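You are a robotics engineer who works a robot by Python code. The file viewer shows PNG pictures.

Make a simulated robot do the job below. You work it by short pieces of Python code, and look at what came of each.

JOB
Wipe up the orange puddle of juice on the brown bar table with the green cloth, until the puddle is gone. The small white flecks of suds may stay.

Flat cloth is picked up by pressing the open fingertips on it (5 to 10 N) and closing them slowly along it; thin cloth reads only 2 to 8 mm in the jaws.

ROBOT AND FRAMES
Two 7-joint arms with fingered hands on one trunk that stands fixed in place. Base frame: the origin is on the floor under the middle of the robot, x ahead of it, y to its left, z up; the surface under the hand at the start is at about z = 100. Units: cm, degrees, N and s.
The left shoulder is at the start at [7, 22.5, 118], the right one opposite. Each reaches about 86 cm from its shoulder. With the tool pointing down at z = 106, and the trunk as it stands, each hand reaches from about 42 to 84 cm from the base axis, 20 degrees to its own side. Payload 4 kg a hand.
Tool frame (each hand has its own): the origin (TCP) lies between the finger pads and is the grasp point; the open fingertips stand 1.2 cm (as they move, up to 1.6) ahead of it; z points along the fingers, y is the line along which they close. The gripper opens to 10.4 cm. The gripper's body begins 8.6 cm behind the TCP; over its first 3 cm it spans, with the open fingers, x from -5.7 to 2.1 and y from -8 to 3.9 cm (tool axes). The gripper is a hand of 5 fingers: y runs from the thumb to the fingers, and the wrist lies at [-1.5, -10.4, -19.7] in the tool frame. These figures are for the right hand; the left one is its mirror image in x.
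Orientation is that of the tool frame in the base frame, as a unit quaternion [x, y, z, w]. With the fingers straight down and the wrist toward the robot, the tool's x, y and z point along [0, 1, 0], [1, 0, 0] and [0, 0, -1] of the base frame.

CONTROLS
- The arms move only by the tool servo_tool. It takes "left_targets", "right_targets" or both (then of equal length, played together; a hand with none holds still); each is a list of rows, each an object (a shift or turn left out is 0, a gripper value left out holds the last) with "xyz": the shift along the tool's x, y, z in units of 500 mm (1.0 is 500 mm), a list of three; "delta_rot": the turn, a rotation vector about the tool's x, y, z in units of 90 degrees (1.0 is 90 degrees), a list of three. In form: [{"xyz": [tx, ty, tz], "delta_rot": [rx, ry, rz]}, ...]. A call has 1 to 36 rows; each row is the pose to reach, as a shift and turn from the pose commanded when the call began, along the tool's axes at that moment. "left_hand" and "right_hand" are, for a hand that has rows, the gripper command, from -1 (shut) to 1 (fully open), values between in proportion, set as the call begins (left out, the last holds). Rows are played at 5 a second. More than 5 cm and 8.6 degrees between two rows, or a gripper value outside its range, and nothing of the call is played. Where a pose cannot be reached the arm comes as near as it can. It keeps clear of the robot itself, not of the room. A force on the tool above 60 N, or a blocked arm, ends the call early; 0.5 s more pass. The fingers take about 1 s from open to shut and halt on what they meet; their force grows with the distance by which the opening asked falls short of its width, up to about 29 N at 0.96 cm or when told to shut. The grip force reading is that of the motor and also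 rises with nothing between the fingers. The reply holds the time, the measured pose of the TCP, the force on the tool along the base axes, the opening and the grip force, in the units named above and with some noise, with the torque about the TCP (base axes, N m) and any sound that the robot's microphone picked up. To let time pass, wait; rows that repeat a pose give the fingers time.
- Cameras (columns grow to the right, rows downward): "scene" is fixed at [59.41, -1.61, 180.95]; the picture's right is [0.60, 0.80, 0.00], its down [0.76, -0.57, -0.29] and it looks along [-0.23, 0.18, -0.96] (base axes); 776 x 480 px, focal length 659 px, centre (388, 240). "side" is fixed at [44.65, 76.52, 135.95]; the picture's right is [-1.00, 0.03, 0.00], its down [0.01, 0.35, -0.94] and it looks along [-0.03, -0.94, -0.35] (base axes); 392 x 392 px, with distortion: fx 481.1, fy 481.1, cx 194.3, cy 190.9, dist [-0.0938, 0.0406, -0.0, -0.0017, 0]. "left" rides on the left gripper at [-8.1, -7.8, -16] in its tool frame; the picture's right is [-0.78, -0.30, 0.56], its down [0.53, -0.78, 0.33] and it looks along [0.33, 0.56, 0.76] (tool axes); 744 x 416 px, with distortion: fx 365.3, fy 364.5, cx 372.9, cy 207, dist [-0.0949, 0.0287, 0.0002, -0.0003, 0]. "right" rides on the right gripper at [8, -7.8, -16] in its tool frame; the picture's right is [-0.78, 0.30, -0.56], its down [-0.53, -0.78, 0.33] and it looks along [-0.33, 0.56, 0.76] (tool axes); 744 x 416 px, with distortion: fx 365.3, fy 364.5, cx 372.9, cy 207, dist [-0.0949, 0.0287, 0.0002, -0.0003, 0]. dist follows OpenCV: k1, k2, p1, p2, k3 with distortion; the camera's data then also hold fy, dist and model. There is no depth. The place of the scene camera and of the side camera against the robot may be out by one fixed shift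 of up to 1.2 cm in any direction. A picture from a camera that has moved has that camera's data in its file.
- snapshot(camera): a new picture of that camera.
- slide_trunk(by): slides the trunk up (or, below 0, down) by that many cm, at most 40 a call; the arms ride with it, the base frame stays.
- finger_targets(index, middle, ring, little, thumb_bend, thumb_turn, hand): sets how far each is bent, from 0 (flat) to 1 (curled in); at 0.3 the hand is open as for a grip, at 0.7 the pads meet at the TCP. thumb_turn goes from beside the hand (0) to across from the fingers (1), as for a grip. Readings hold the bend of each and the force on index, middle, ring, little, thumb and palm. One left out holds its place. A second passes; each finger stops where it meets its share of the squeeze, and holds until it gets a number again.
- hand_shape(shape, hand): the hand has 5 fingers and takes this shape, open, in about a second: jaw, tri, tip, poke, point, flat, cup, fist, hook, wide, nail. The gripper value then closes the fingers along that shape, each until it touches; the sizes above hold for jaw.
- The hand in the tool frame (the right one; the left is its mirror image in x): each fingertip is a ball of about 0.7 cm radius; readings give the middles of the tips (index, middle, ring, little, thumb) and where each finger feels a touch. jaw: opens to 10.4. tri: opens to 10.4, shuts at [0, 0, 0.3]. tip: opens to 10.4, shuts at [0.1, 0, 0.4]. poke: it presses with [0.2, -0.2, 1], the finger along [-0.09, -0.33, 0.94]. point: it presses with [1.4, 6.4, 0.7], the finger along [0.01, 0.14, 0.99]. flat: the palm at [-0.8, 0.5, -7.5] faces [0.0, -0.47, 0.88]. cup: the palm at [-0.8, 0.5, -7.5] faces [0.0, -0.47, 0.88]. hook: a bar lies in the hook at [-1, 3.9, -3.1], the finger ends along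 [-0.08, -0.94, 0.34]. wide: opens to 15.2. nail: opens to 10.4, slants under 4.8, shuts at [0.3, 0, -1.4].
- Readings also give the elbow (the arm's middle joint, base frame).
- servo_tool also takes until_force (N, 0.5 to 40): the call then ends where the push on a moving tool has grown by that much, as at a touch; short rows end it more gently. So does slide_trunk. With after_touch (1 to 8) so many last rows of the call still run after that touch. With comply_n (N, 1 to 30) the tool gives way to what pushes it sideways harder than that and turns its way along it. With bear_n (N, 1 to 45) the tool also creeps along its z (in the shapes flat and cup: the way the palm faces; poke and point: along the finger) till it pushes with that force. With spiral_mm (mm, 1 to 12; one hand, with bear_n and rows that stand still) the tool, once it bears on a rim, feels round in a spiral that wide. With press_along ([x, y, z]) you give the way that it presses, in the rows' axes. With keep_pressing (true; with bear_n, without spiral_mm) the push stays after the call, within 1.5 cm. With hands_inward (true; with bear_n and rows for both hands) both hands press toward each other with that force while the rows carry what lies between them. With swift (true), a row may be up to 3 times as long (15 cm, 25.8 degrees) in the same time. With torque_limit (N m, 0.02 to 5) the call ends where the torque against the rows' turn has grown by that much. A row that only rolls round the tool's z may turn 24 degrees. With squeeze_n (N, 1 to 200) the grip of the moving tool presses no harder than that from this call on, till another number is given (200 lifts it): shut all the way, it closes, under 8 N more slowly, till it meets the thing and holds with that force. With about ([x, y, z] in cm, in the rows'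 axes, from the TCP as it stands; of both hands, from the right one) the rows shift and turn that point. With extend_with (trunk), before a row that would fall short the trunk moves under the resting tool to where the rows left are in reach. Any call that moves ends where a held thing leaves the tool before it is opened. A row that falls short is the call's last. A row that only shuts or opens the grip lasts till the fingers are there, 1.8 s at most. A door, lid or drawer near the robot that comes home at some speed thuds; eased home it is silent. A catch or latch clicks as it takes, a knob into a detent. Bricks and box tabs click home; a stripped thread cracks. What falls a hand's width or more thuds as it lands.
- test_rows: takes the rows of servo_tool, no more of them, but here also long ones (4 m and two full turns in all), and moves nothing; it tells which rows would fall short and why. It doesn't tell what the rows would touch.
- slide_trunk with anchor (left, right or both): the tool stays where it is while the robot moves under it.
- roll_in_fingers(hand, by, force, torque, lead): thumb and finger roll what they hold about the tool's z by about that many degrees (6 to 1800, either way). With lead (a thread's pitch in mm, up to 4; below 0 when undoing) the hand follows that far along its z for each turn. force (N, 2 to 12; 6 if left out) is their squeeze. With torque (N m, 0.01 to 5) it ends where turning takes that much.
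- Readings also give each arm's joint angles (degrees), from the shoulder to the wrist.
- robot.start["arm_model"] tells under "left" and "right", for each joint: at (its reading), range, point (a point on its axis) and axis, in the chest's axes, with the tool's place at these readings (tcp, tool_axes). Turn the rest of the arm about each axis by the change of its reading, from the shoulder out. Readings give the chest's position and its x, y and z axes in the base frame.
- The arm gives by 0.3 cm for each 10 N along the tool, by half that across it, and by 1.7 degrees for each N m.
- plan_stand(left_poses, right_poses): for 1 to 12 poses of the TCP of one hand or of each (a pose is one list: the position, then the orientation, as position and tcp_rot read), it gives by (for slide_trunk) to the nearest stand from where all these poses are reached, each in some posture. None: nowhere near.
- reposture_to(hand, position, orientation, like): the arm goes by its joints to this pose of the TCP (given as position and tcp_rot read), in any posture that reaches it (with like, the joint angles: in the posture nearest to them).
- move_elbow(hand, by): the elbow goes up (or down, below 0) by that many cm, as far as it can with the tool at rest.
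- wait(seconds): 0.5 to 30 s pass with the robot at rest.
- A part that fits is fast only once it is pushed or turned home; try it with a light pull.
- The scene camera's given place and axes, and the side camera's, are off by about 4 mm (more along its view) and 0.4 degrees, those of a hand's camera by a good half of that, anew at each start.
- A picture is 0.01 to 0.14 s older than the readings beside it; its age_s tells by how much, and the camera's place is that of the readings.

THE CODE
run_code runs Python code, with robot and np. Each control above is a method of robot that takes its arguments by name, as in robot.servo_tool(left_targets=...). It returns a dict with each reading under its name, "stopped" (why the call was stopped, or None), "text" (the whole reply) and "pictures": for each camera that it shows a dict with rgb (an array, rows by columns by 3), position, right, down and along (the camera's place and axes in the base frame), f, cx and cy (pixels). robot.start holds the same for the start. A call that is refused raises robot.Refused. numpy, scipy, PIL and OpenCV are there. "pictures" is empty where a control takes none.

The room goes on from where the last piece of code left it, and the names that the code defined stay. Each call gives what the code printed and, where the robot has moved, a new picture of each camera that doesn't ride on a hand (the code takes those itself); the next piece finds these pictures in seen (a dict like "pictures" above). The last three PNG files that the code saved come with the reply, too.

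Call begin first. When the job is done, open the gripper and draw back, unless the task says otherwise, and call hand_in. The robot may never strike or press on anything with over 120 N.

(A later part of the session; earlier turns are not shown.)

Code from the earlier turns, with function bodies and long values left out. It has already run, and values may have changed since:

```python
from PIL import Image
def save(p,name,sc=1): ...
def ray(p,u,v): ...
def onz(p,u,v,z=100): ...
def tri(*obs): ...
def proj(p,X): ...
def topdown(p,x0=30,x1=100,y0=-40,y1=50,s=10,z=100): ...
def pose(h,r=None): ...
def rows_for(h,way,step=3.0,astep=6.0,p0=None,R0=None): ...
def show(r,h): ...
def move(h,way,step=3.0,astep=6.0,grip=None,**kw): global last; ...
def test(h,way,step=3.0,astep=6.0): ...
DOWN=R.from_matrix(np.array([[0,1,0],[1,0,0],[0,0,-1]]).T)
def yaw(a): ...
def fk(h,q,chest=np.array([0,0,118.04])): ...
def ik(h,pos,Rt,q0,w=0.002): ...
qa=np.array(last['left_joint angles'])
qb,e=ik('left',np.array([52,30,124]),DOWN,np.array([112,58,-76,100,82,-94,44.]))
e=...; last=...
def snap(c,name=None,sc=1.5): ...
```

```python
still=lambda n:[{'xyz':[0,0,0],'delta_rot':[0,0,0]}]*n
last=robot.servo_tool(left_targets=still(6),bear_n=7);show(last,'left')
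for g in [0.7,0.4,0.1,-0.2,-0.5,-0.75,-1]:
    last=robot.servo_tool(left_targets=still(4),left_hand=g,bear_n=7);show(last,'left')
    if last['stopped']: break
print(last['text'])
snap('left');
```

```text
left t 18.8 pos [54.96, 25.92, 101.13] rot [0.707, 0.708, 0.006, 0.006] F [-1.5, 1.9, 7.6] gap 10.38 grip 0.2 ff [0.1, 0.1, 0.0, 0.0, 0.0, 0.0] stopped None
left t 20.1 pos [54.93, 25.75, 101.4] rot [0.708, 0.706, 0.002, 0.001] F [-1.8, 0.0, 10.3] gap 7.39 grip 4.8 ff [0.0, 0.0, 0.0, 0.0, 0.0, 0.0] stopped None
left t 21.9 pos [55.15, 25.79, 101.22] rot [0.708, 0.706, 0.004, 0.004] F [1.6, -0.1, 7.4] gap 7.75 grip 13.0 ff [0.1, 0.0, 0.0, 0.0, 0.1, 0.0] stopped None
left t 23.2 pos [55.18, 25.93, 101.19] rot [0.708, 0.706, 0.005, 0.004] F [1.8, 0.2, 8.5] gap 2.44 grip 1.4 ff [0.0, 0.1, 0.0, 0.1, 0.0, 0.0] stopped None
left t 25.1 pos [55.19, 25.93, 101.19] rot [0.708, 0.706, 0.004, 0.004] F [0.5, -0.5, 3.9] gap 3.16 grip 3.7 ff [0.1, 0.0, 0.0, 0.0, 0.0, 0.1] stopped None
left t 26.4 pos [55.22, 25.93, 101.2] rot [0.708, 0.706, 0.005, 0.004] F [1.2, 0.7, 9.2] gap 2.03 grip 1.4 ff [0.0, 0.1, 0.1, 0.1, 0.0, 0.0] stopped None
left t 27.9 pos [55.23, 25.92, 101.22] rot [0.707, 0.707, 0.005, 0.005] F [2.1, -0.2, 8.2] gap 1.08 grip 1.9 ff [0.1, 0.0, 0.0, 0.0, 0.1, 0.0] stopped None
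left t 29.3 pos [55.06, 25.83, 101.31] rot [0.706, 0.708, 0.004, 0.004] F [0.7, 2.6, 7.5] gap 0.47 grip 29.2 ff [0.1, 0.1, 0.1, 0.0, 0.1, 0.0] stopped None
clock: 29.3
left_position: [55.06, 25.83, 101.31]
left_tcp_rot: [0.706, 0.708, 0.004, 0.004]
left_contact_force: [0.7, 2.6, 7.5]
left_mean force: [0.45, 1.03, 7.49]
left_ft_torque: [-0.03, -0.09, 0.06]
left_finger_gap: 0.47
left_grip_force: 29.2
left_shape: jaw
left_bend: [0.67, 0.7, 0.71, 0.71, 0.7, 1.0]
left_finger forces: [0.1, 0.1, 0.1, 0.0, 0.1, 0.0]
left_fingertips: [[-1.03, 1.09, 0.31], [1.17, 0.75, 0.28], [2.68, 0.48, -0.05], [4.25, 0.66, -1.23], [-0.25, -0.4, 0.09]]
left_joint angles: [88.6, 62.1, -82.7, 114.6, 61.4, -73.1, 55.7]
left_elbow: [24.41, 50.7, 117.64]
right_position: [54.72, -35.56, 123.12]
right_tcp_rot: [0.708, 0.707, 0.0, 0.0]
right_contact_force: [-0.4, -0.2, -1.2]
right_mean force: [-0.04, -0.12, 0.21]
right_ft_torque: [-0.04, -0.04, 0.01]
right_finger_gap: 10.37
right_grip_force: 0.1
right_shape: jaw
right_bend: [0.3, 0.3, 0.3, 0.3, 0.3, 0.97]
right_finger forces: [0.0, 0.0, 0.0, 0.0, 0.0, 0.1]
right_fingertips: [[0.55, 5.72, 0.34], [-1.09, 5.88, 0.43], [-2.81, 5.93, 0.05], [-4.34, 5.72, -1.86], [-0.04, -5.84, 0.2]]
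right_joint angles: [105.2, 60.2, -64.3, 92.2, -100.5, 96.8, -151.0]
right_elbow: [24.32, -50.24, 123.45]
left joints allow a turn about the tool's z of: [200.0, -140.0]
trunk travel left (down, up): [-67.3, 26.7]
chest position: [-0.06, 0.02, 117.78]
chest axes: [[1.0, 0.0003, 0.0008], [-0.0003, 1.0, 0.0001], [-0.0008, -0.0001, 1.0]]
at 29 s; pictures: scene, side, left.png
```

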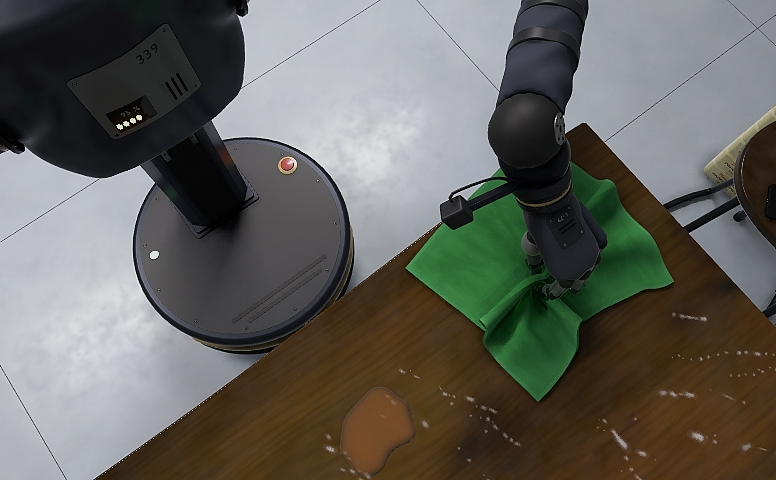

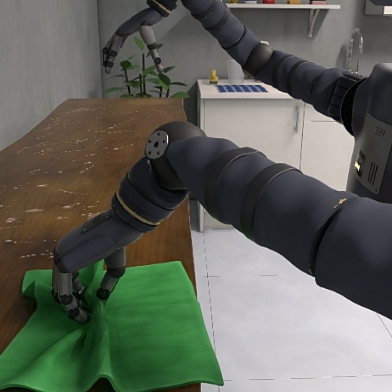

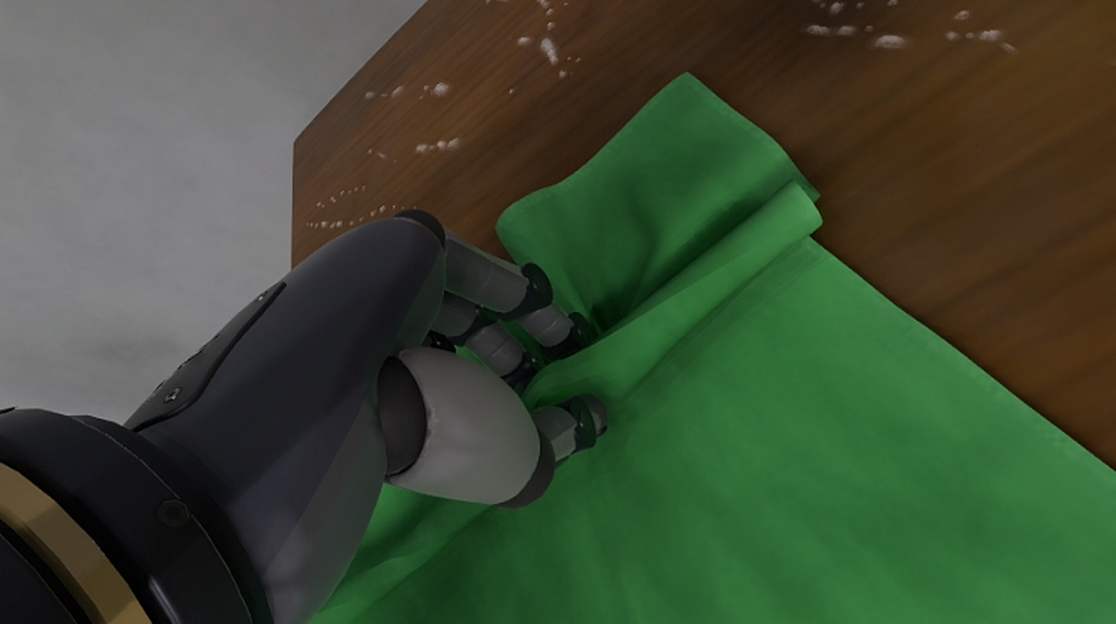

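```python
move('left',[((55.5,25.8,106),DOWN)],step=0.8)
snap('left');
```

```text
left t 31.1 pos [55.45, 25.74, 105.37] rot [0.71, 0.704, -0.004, -0.003] F [0.1, -0.7, 0.0] gap 0.38 grip 29.1 ff [0.1, 0.0, 0.0, 0.0, 0.0, 0.0] stopped None
at 31 s; pictures: scene, side, left.png
```

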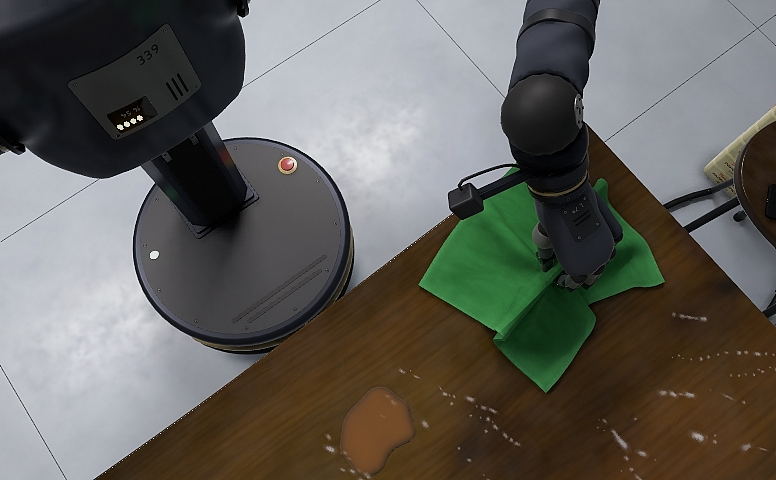

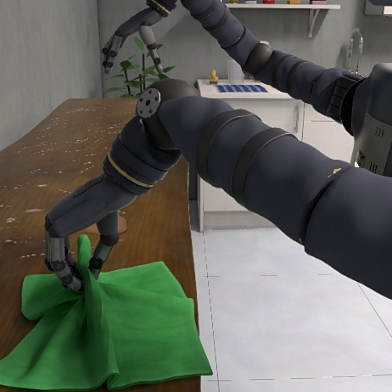

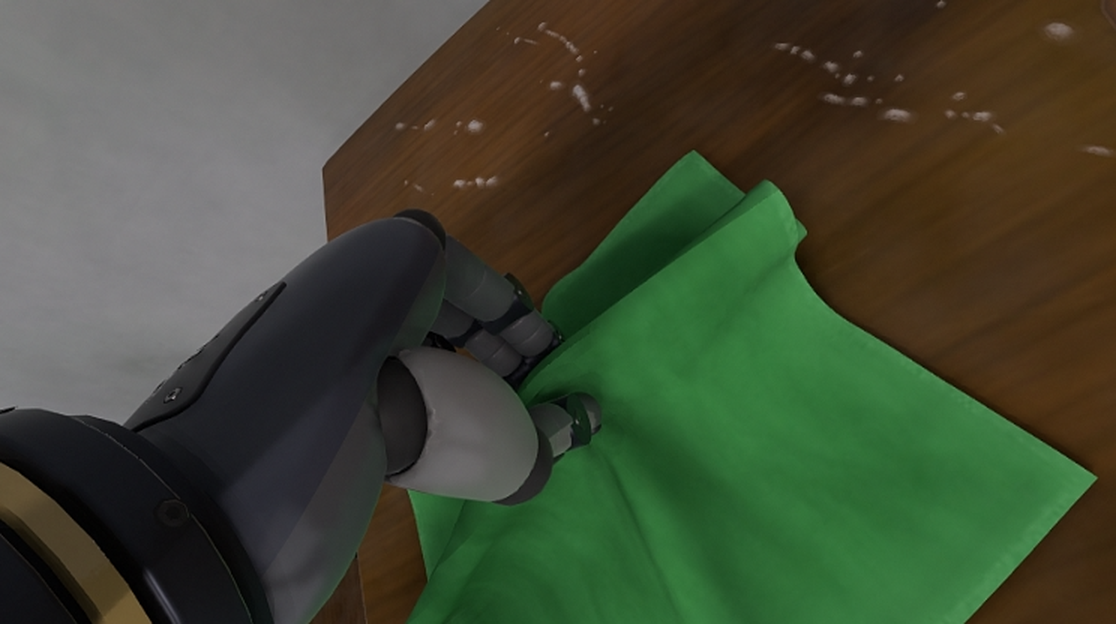

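```python
move('left',[((57.5,17,105),DOWN),((57.5,9,104.5),DOWN)],step=1.2)
snap('left');
```

```text
left t 34.7 pos [57.67, 9.21, 104.39] rot [0.707, 0.707, 0.002, -0.004] F [-0.8, 0.5, -0.1] gap 0.38 grip 28.5 ff [0.1, 0.0, 0.0, 0.0, 0.0, 0.0] stopped None
at 35 s; pictures: scene, side, left.png
```

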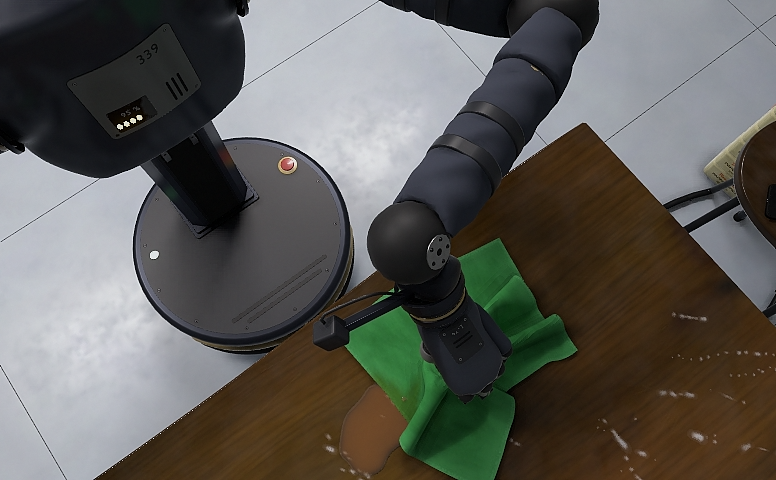

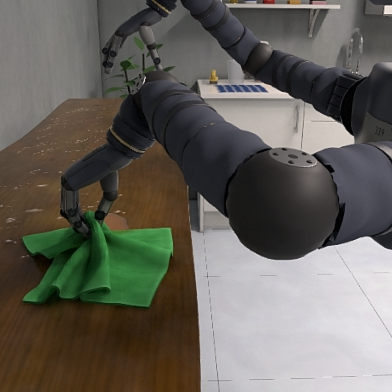

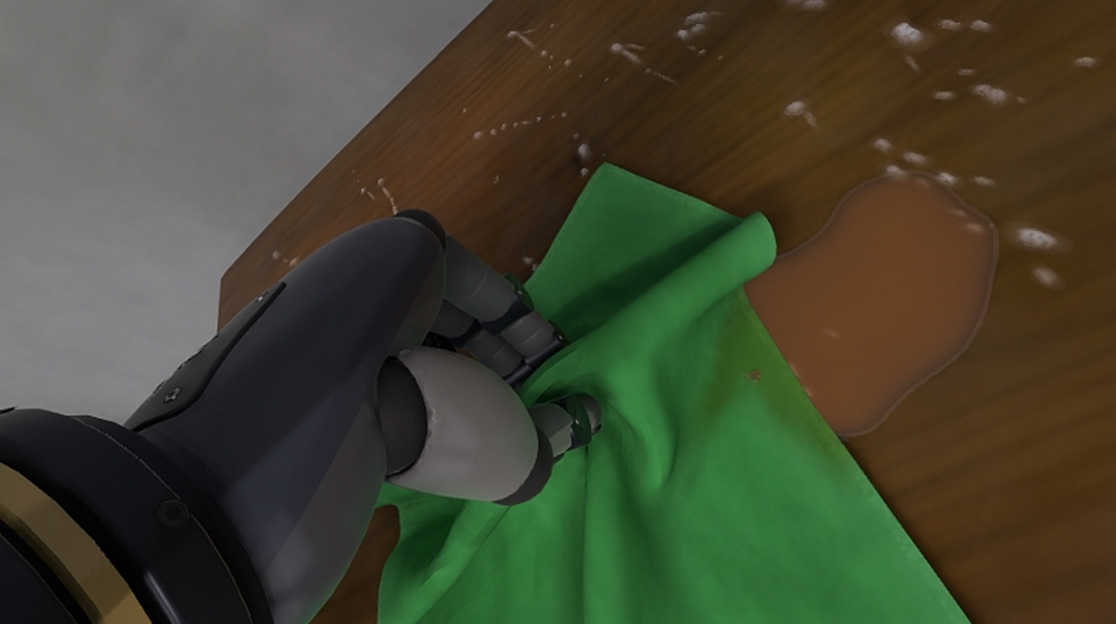

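```python
move('left',[((57.5,8,100.5),DOWN)],step=0.4,until_force=3)
z=last['left_position'][2]
move('left',[((57.5,-1,z),DOWN)],step=0.5,bear_n=5)
snap('left');
```

```text
left t 37.8 pos [57.43, 7.99, 101.39] rot [0.705, 0.709, -0.002, 0.001] F [-0.3, 0.6, 0.6] gap 0.38 grip 28.7 ff [0.0, 0.0, 0.0, 0.0, 0.0, 0.0] stopped stopped in row 11 (left hand): the force on the tool changed by as much as was asked; the commanded pose now lies on the row's line, as far along as the tool got
left t 41.8 pos [57.52, -0.73, 101.23] rot [0.708, 0.706, -0.001, 0.003] F [0.2, 2.2, 4.6] gap 0.38 grip 29.4 ff [0.0, 0.0, 0.0, 0.0, 0.0, 0.0] stopped None
at 42 s; pictures: scene, side, left.png
```

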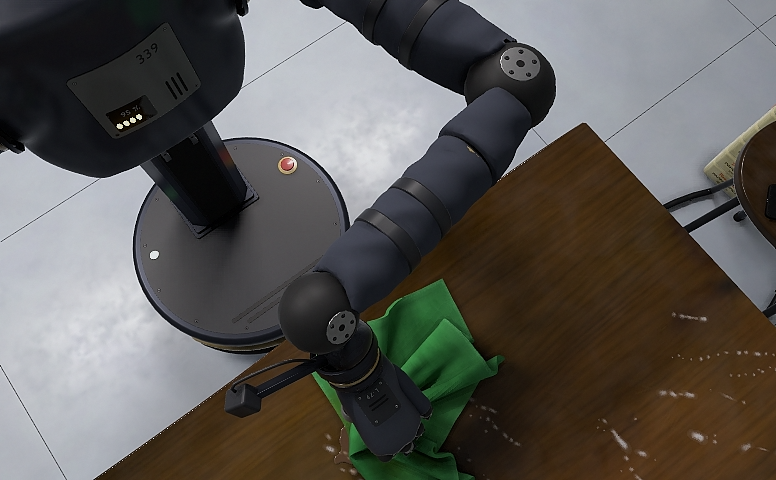

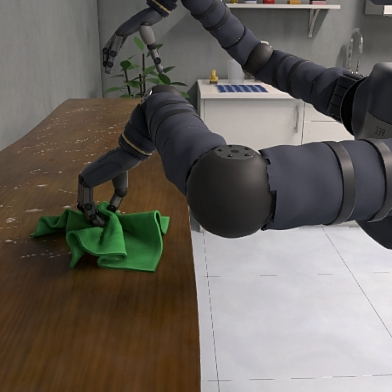

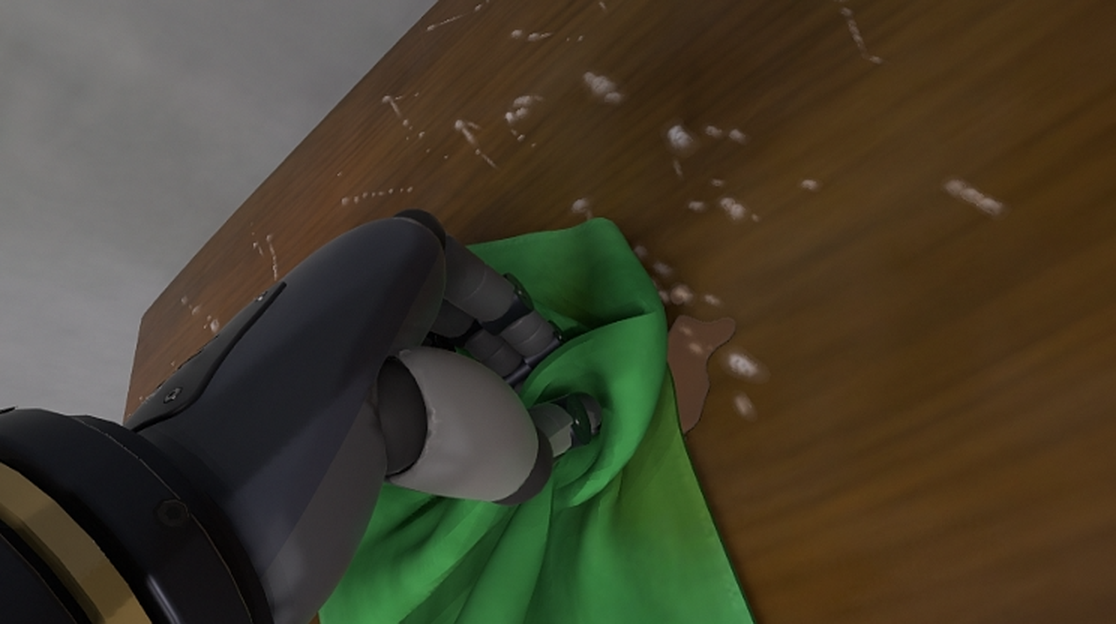

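```python
z=last['left_position'][2]
move('left',[((57.5,-11,z),DOWN)],step=0.4,bear_n=5)
snap('left');
print(last['left_joint angles'],last['left_elbow'])
```

```text
left t 47.6 pos [57.49, -10.95, 101.45] rot [0.707, 0.707, 0.0, 0.001] F [-0.2, 2.4, 5.0] gap 0.38 grip 29.2 ff [0.0, 0.1, 0.1, 0.1, 0.0, 0.1] stopped None
[89.5, 0.0, -83.9, 80.6, 51.9, -89.1, 78.8] [40.12, 20.79, 117.88]
at 48 s; pictures: scene, side, left.png
```

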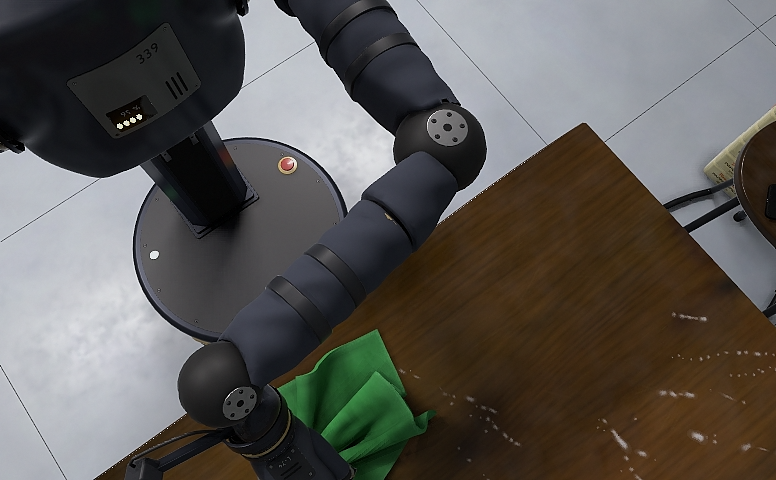

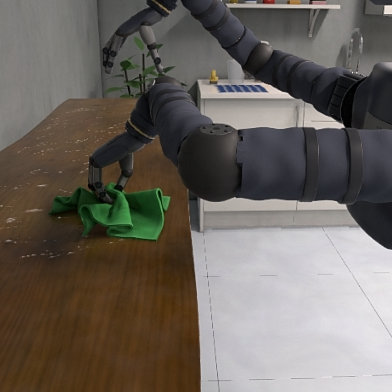

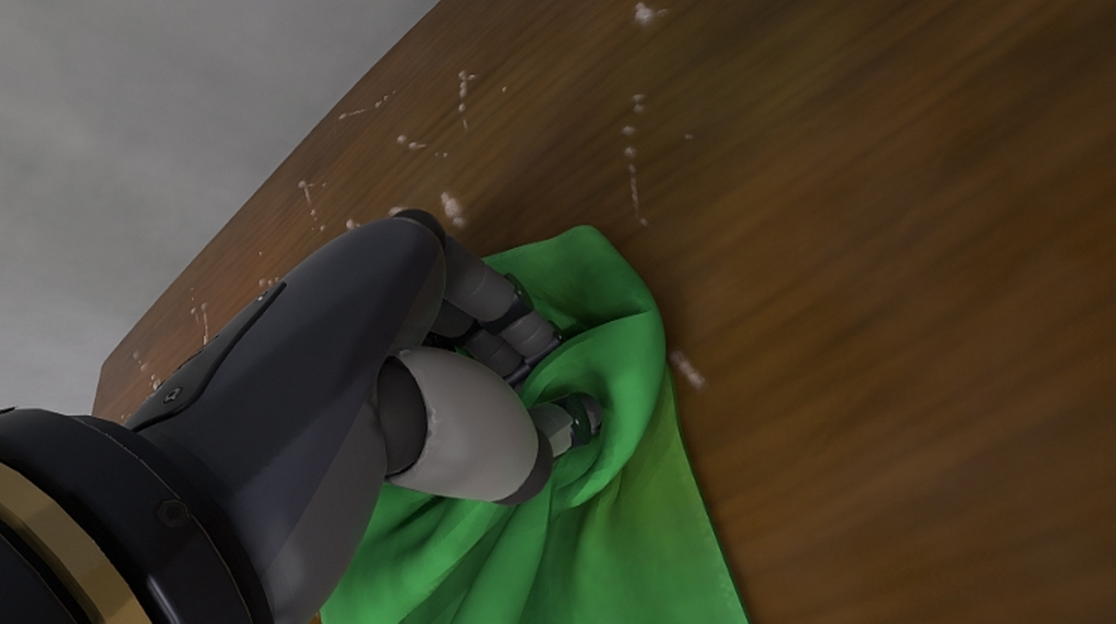

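```python
z=last['left_position'][2]
move('left',[((62,-9,z),DOWN),((54,-7,z),DOWN),((62,-5,z),DOWN),((54,-3,z),DOWN)],step=1.0,bear_n=5)
z=last['left_position'][2]
move('left',[((62,-1,z),DOWN),((54,1,z),DOWN),((61,3,z),DOWN),((57,5,z),DOWN)],step=1.0,bear_n=5)
snap('left','left_a');
z=last['left_position'][2]
move('left',[((57,8,z+1.5),DOWN),((57,22,z+1.5),DOWN)],step=1.2)
pl=snap('left');
```

```text
left t 54.6 pos [54.01, -3.16, 101.31] rot [0.708, 0.706, 0.002, -0.001] F [1.7, -0.7, 4.0] gap 0.38 grip 28.5 ff [0.0, 0.2, 0.0, 0.0, 0.0, 0.0] stopped None
left t 61.2 pos [56.83, 4.92, 101.37] rot [0.706, 0.708, 0.002, 0.002] F [1.7, -1.4, 6.2] gap 0.38 grip 28.7 ff [0.0, 0.0, 0.0, 0.0, 0.1, 0.0] stopped None
left t 64.9 pos [57.18, 22.11, 102.44] rot [0.707, 0.708, -0.002, -0.005] F [-0.3, 0.1, -0.9] gap 0.38 grip 29.0 ff [0.1, 0.0, 0.0, 0.0, 0.1, 0.0] stopped None
at 65 s; pictures: scene, side, left_a.png, left.png
```

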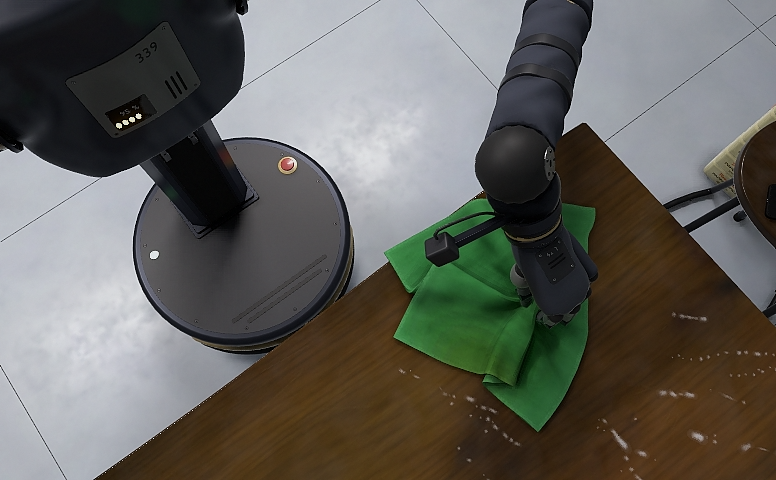

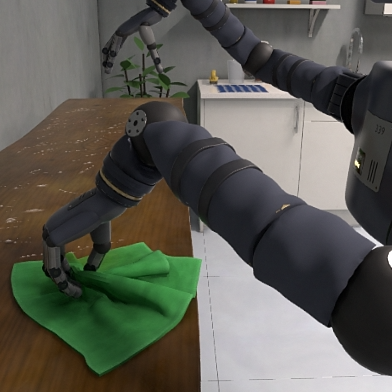

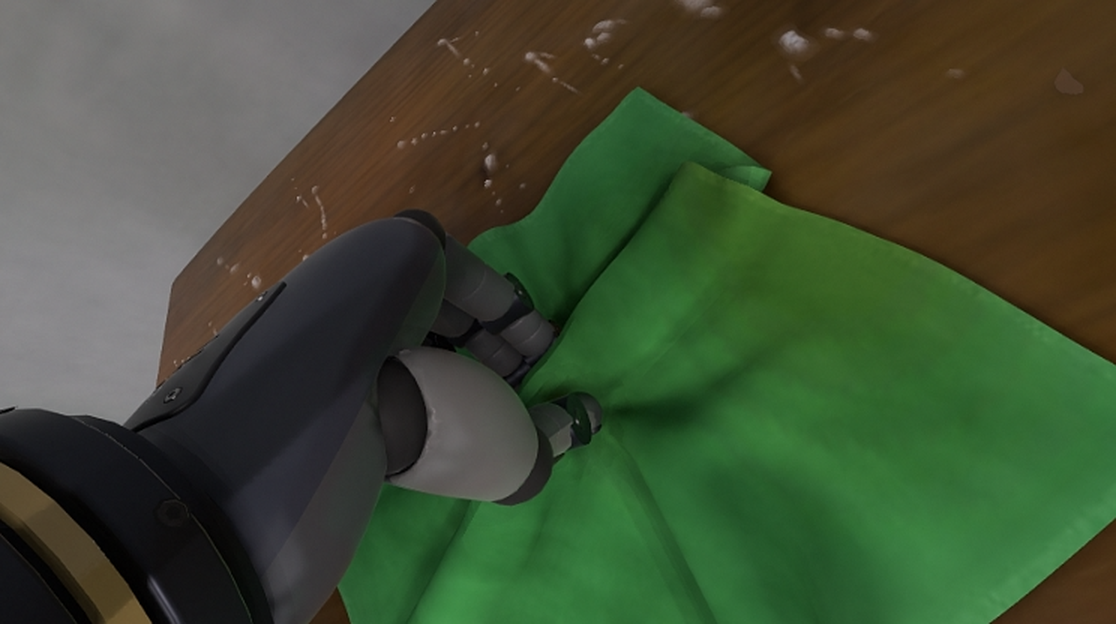

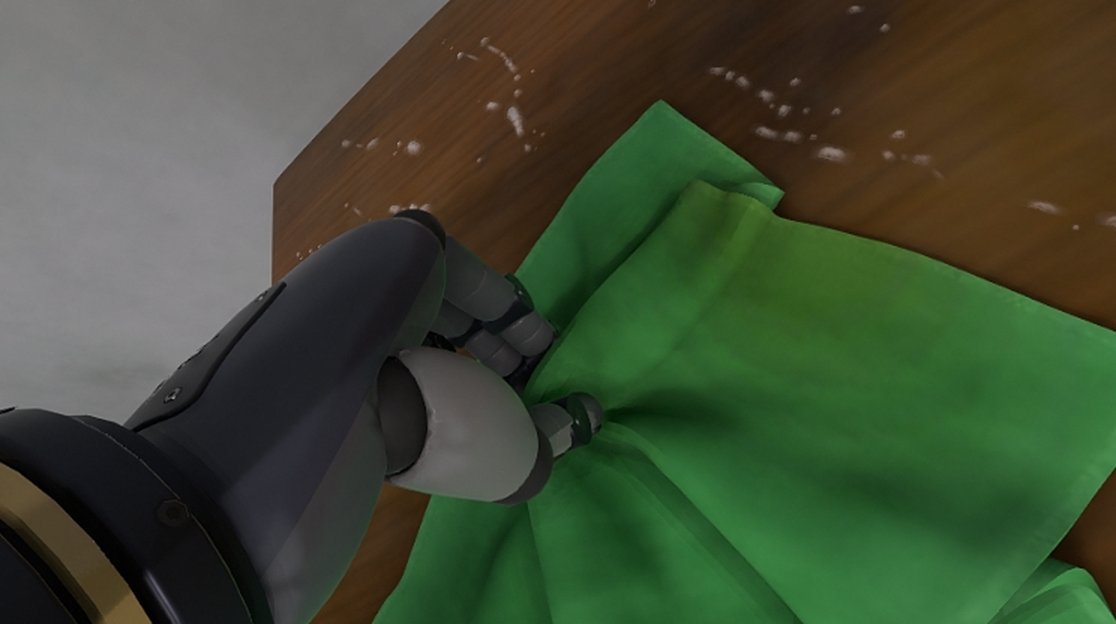

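```python
move('right',[((62,-14,119),DOWN)])
pr1=snap('right','r1')
Image.fromarray(topdown(pr1,40,75,-30,15,s=24)).save('td_r.png')
move('right',[((54,-3,116),DOWN)])
pr2=snap('right','r2')
```

```text
right t 67.0 pos [61.9, -13.95, 118.94] rot [0.708, 0.707, 0.0, 0.0] F [-0.7, 0.4, 1.0] gap 10.37 grip 0.1 ff [0.0, 0.1, 0.0, 0.1, 0.0, 0.0] stopped None
right t 68.5 pos [54.01, -3.19, 116.08] rot [0.708, 0.706, 0.0, 0.001] F [-0.3, 0.1, 0.5] gap 10.4 grip 0.0 ff [0.1, 0.0, 0.0, 0.0, 0.0, 0.0] stopped None
at 69 s; pictures: scene, side, r1.png, td_r.png, r2.png
```

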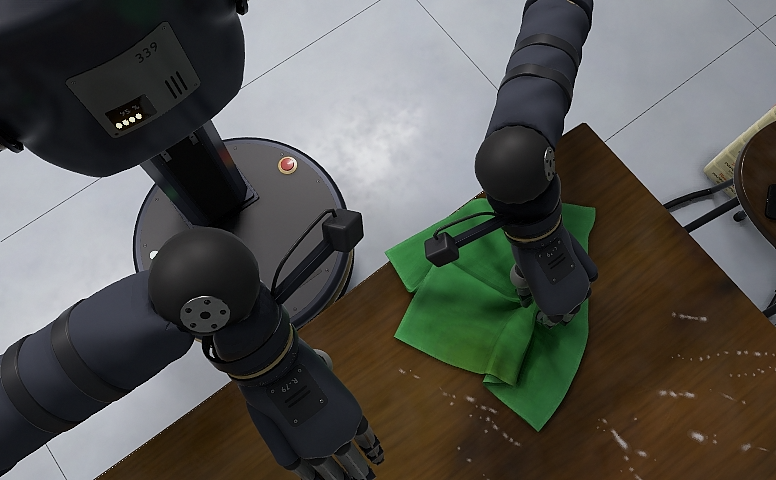

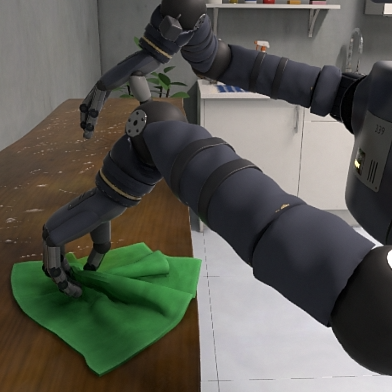

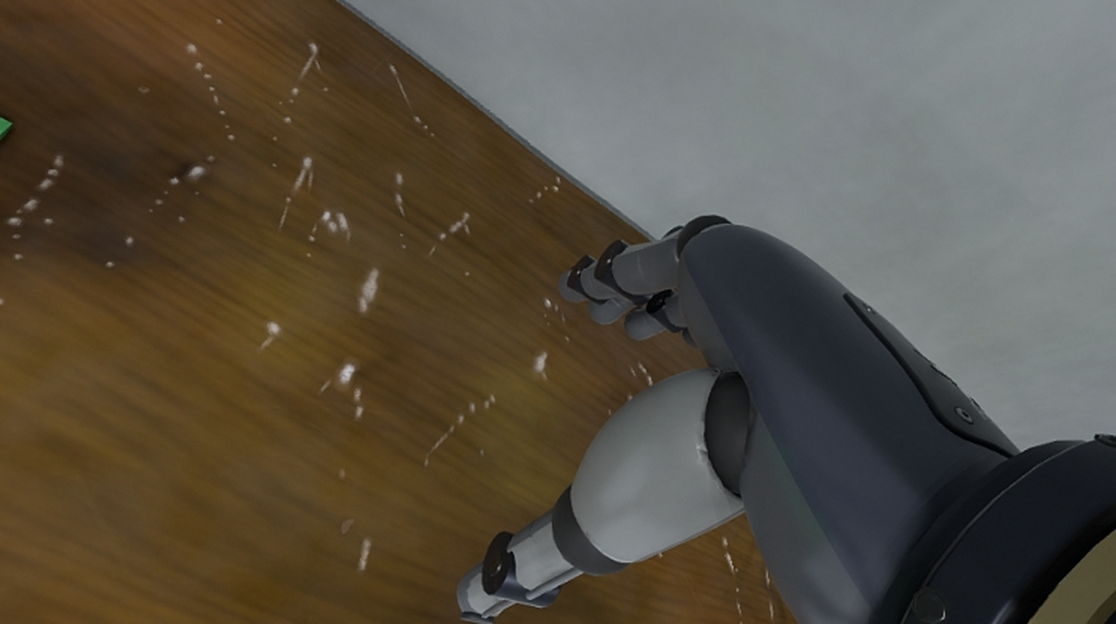

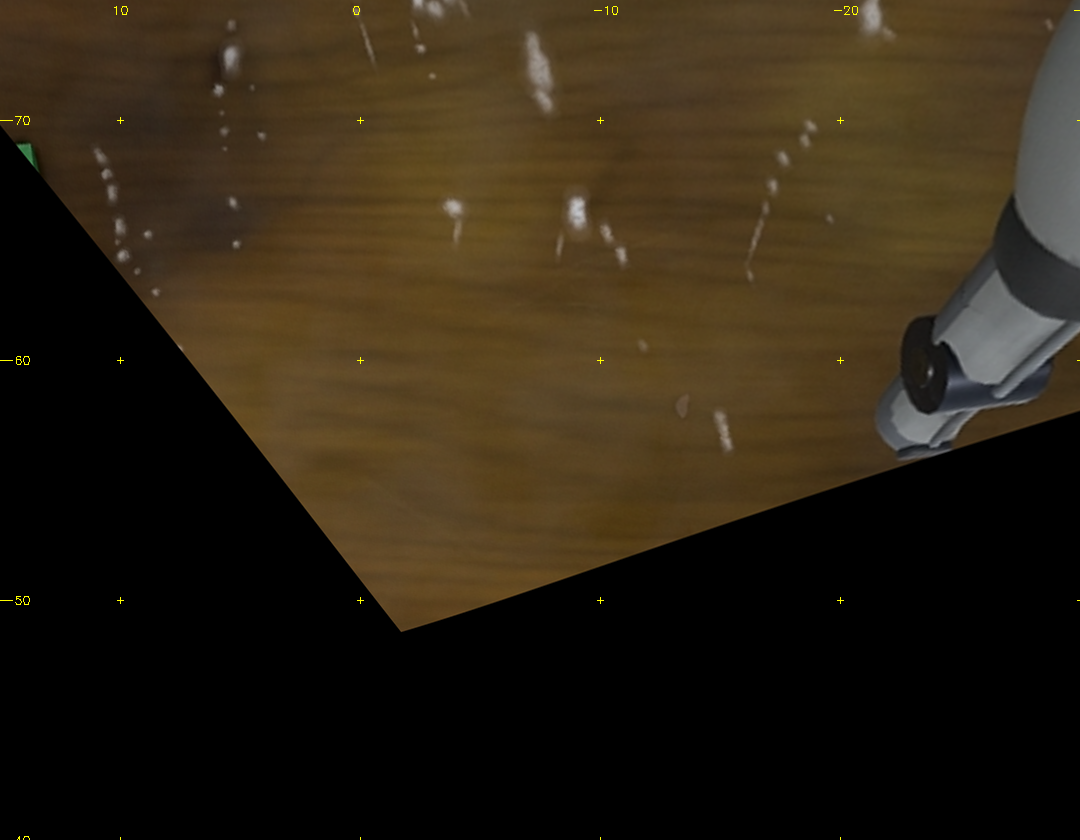

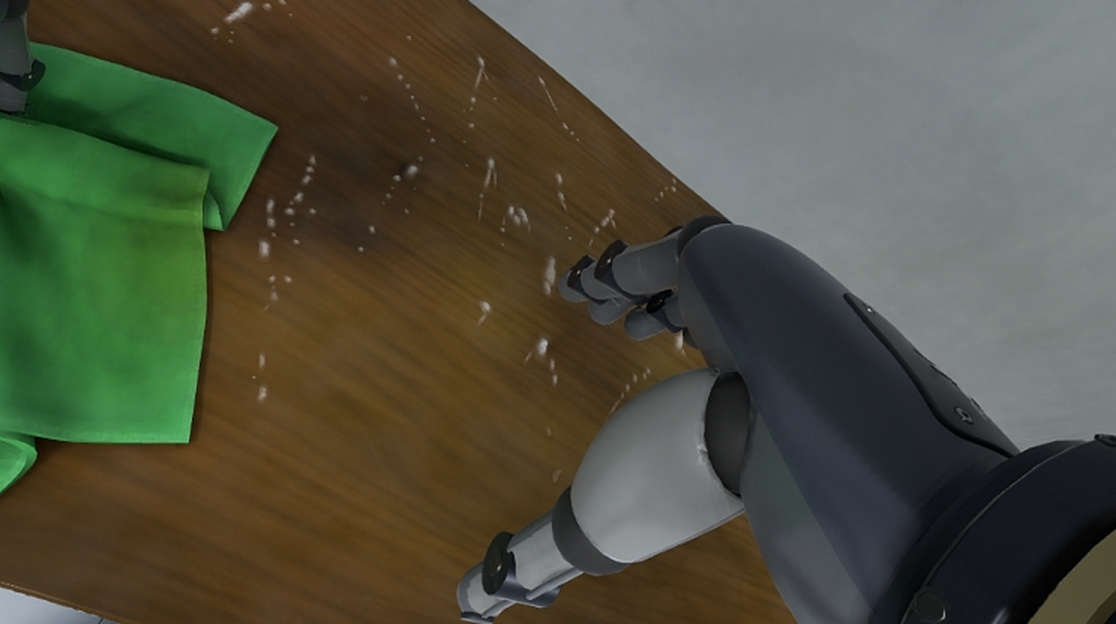

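```python
move('right',[((54,-10,123),DOWN),((54,-42,123),DOWN)],step=3.5)
test('left',[((59,10,103),DOWN),((59,-8,103),DOWN),((58,-18,101.3),DOWN),((61,-18,101.3),DOWN),((55,-16,101.3),DOWN)])
move('left',[((59,15,103.5),DOWN),((58.3,-7,103),DOWN)],step=1.2)
move('left',[((58.2,-7.5,100.5),DOWN)],step=0.4,until_force=3)
snap('left');
```

```text
right t 71.7 pos [54.32, -42.33, 122.91] rot [0.705, 0.709, 0.001, -0.001] F [-0.7, 0.3, -1.0] gap 10.4 grip 0.1 ff [0.0, 0.0, 0.0, 0.1, 0.1, 0.0] stopped None
every row is in reach
left fingertips at the last pose, as now bent (base frame): [[56.4, -16.2, 101.1], [55.7, -14.8, 101.2], [55.4, -13.3, 101.5], [55.7, -11.7, 102.7], [54.8, -16.2, 101.4]]
left t 77.3 pos [58.29, -7.07, 103.17] rot [0.707, 0.707, -0.002, -0.001] F [-0.6, 0.2, 0.0] gap 0.38 grip 28.8 ff [0.1, 0.1, 0.1, 0.0, 0.1, 0.1] stopped None
left t 78.9 pos [58.43, -7.27, 101.99] rot [0.707, 0.707, -0.002, 0.0] F [0.4, 0.6, 1.3] gap 0.38 grip 29.3 ff [0.0, 0.1, 0.0, 0.0, 0.0, 0.1] stopped stopped in row 5 (left hand): the force on the tool changed by as much as was asked; the commanded pose now lies on the row's line, as far along as the tool got
at 79 s; pictures: scene, side, left.png
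```

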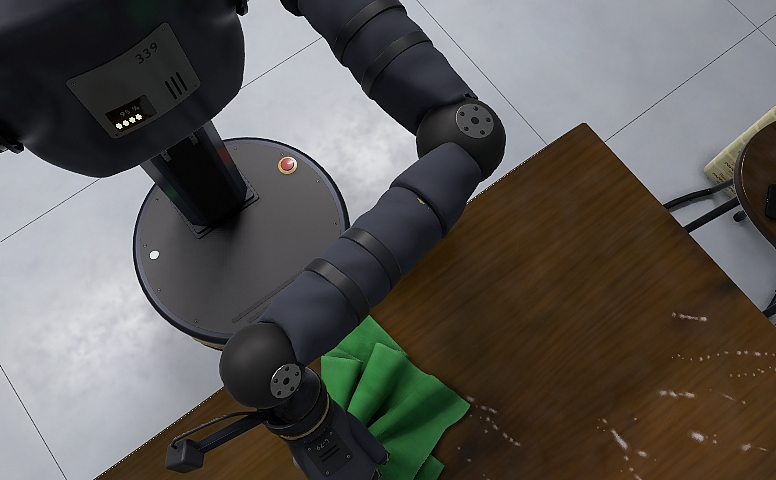

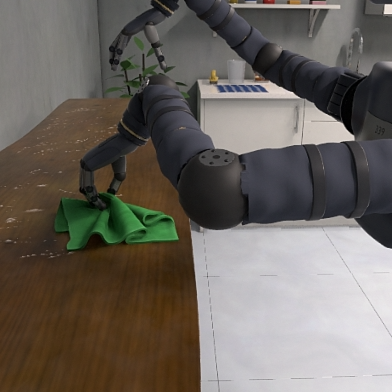

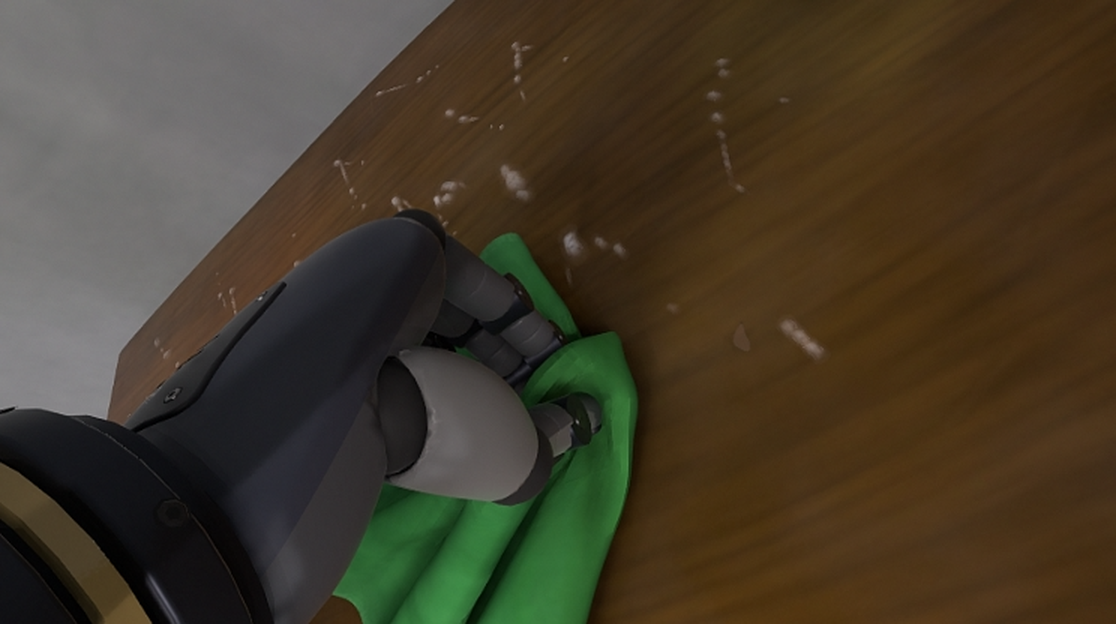

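```python
z=last['left_position'][2]
move('left',[((58,-18,z),DOWN)],step=0.5,bear_n=5)
z=last['left_position'][2]
move('left',[((60.5,-16.5,z),DOWN),((55.5,-15.5,z),DOWN),((60.5,-14,z),DOWN),((56,-13,z),DOWN),((58,-11,z),DOWN)],step=0.8,bear_n=5)
z=last['left_position'][2]
move('left',[((58,4,z),DOWN)],step=0.7,bear_n=5)
pl=snap('left');
```

```text
left t 83.8 pos [57.78, -17.93, 101.83] rot [0.706, 0.708, 0.001, 0.001] F [0.3, 2.4, 4.8] gap 0.38 grip 29.1 ff [0.0, 0.0, 0.0, 0.0, 0.0, 0.0] stopped None
left t 89.9 pos [57.95, -11.18, 101.75] rot [0.708, 0.707, 0.0, 0.004] F [-1.8, -0.3, 4.2] gap 0.38 grip 29.1 ff [0.0, 0.1, 0.0, 0.0, 0.0, 0.1] stopped None
left t 94.8 pos [58.16, 3.94, 101.81] rot [0.709, 0.705, 0.0, 0.0] F [-1.0, -2.2, 6.1] gap 0.38 grip 28.9 ff [0.1, 0.1, 0.0, 0.0, 0.1, 0.0] stopped None
at 95 s; pictures: scene, side, left.png
```

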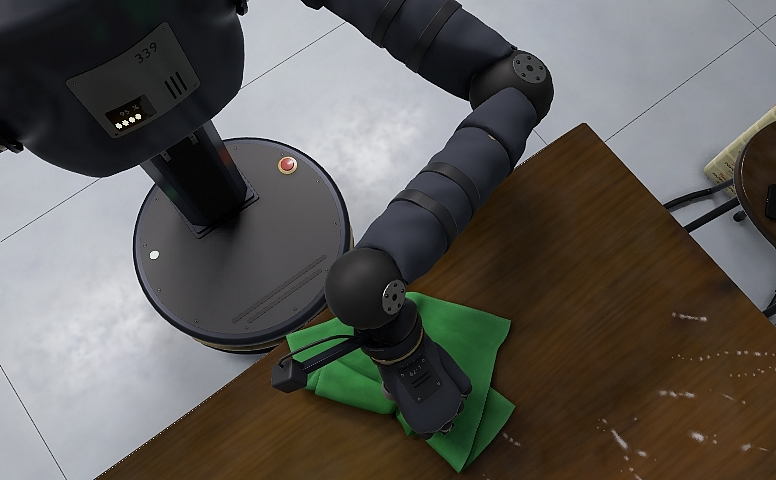

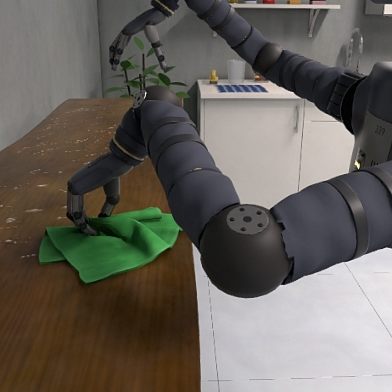

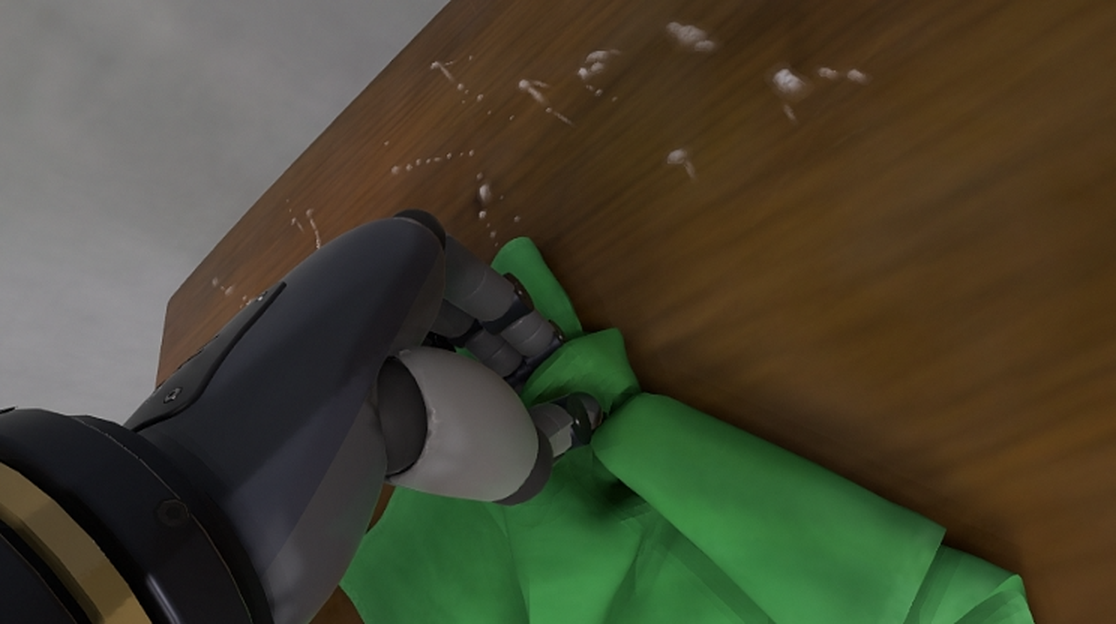

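```python
move('left',[((58.5,6,106),DOWN),((59,24,106),DOWN),((58.5,27,104),DOWN)],step=1.2)
move('right',[((52,-22,119),DOWN)],step=3.5)
pr1=snap('right','r1')
move('right',[((52,-8,117),DOWN)])
pr2=snap('right','r2')
Image.fromarray(np.vstack([topdown(pr1,40,72,-35,15,s=20),topdown(pr2,40,72,-35,15,s=20)])).save('td_r.png')
```

```text
left t 100.1 pos [58.49, 27.08, 104.0] rot [0.705, 0.709, 0.001, -0.004] F [0.2, -1.0, -0.3] gap 0.37 grip 28.9 ff [0.0, 0.0, 0.1, 0.1, 0.0, 0.0] stopped None
right t 101.9 pos [52.04, -21.87, 118.8] rot [0.704, 0.71, 0.0, 0.0] F [1.1, -0.1, 0.6] gap 10.4 grip 0.0 ff [0.0, 0.0, 0.1, 0.0, 0.0, 0.1] stopped None
right t 103.3 pos [51.96, -8.12, 117.13] rot [0.708, 0.706, 0.0, 0.001] F [0.7, -0.1, -0.1] gap 10.4 grip 0.0 ff [0.0, 0.0, 0.1, 0.1, 0.0, 0.1] stopped None
at 103 s; pictures: scene, side, r1.png, r2.png, td_r.png
```

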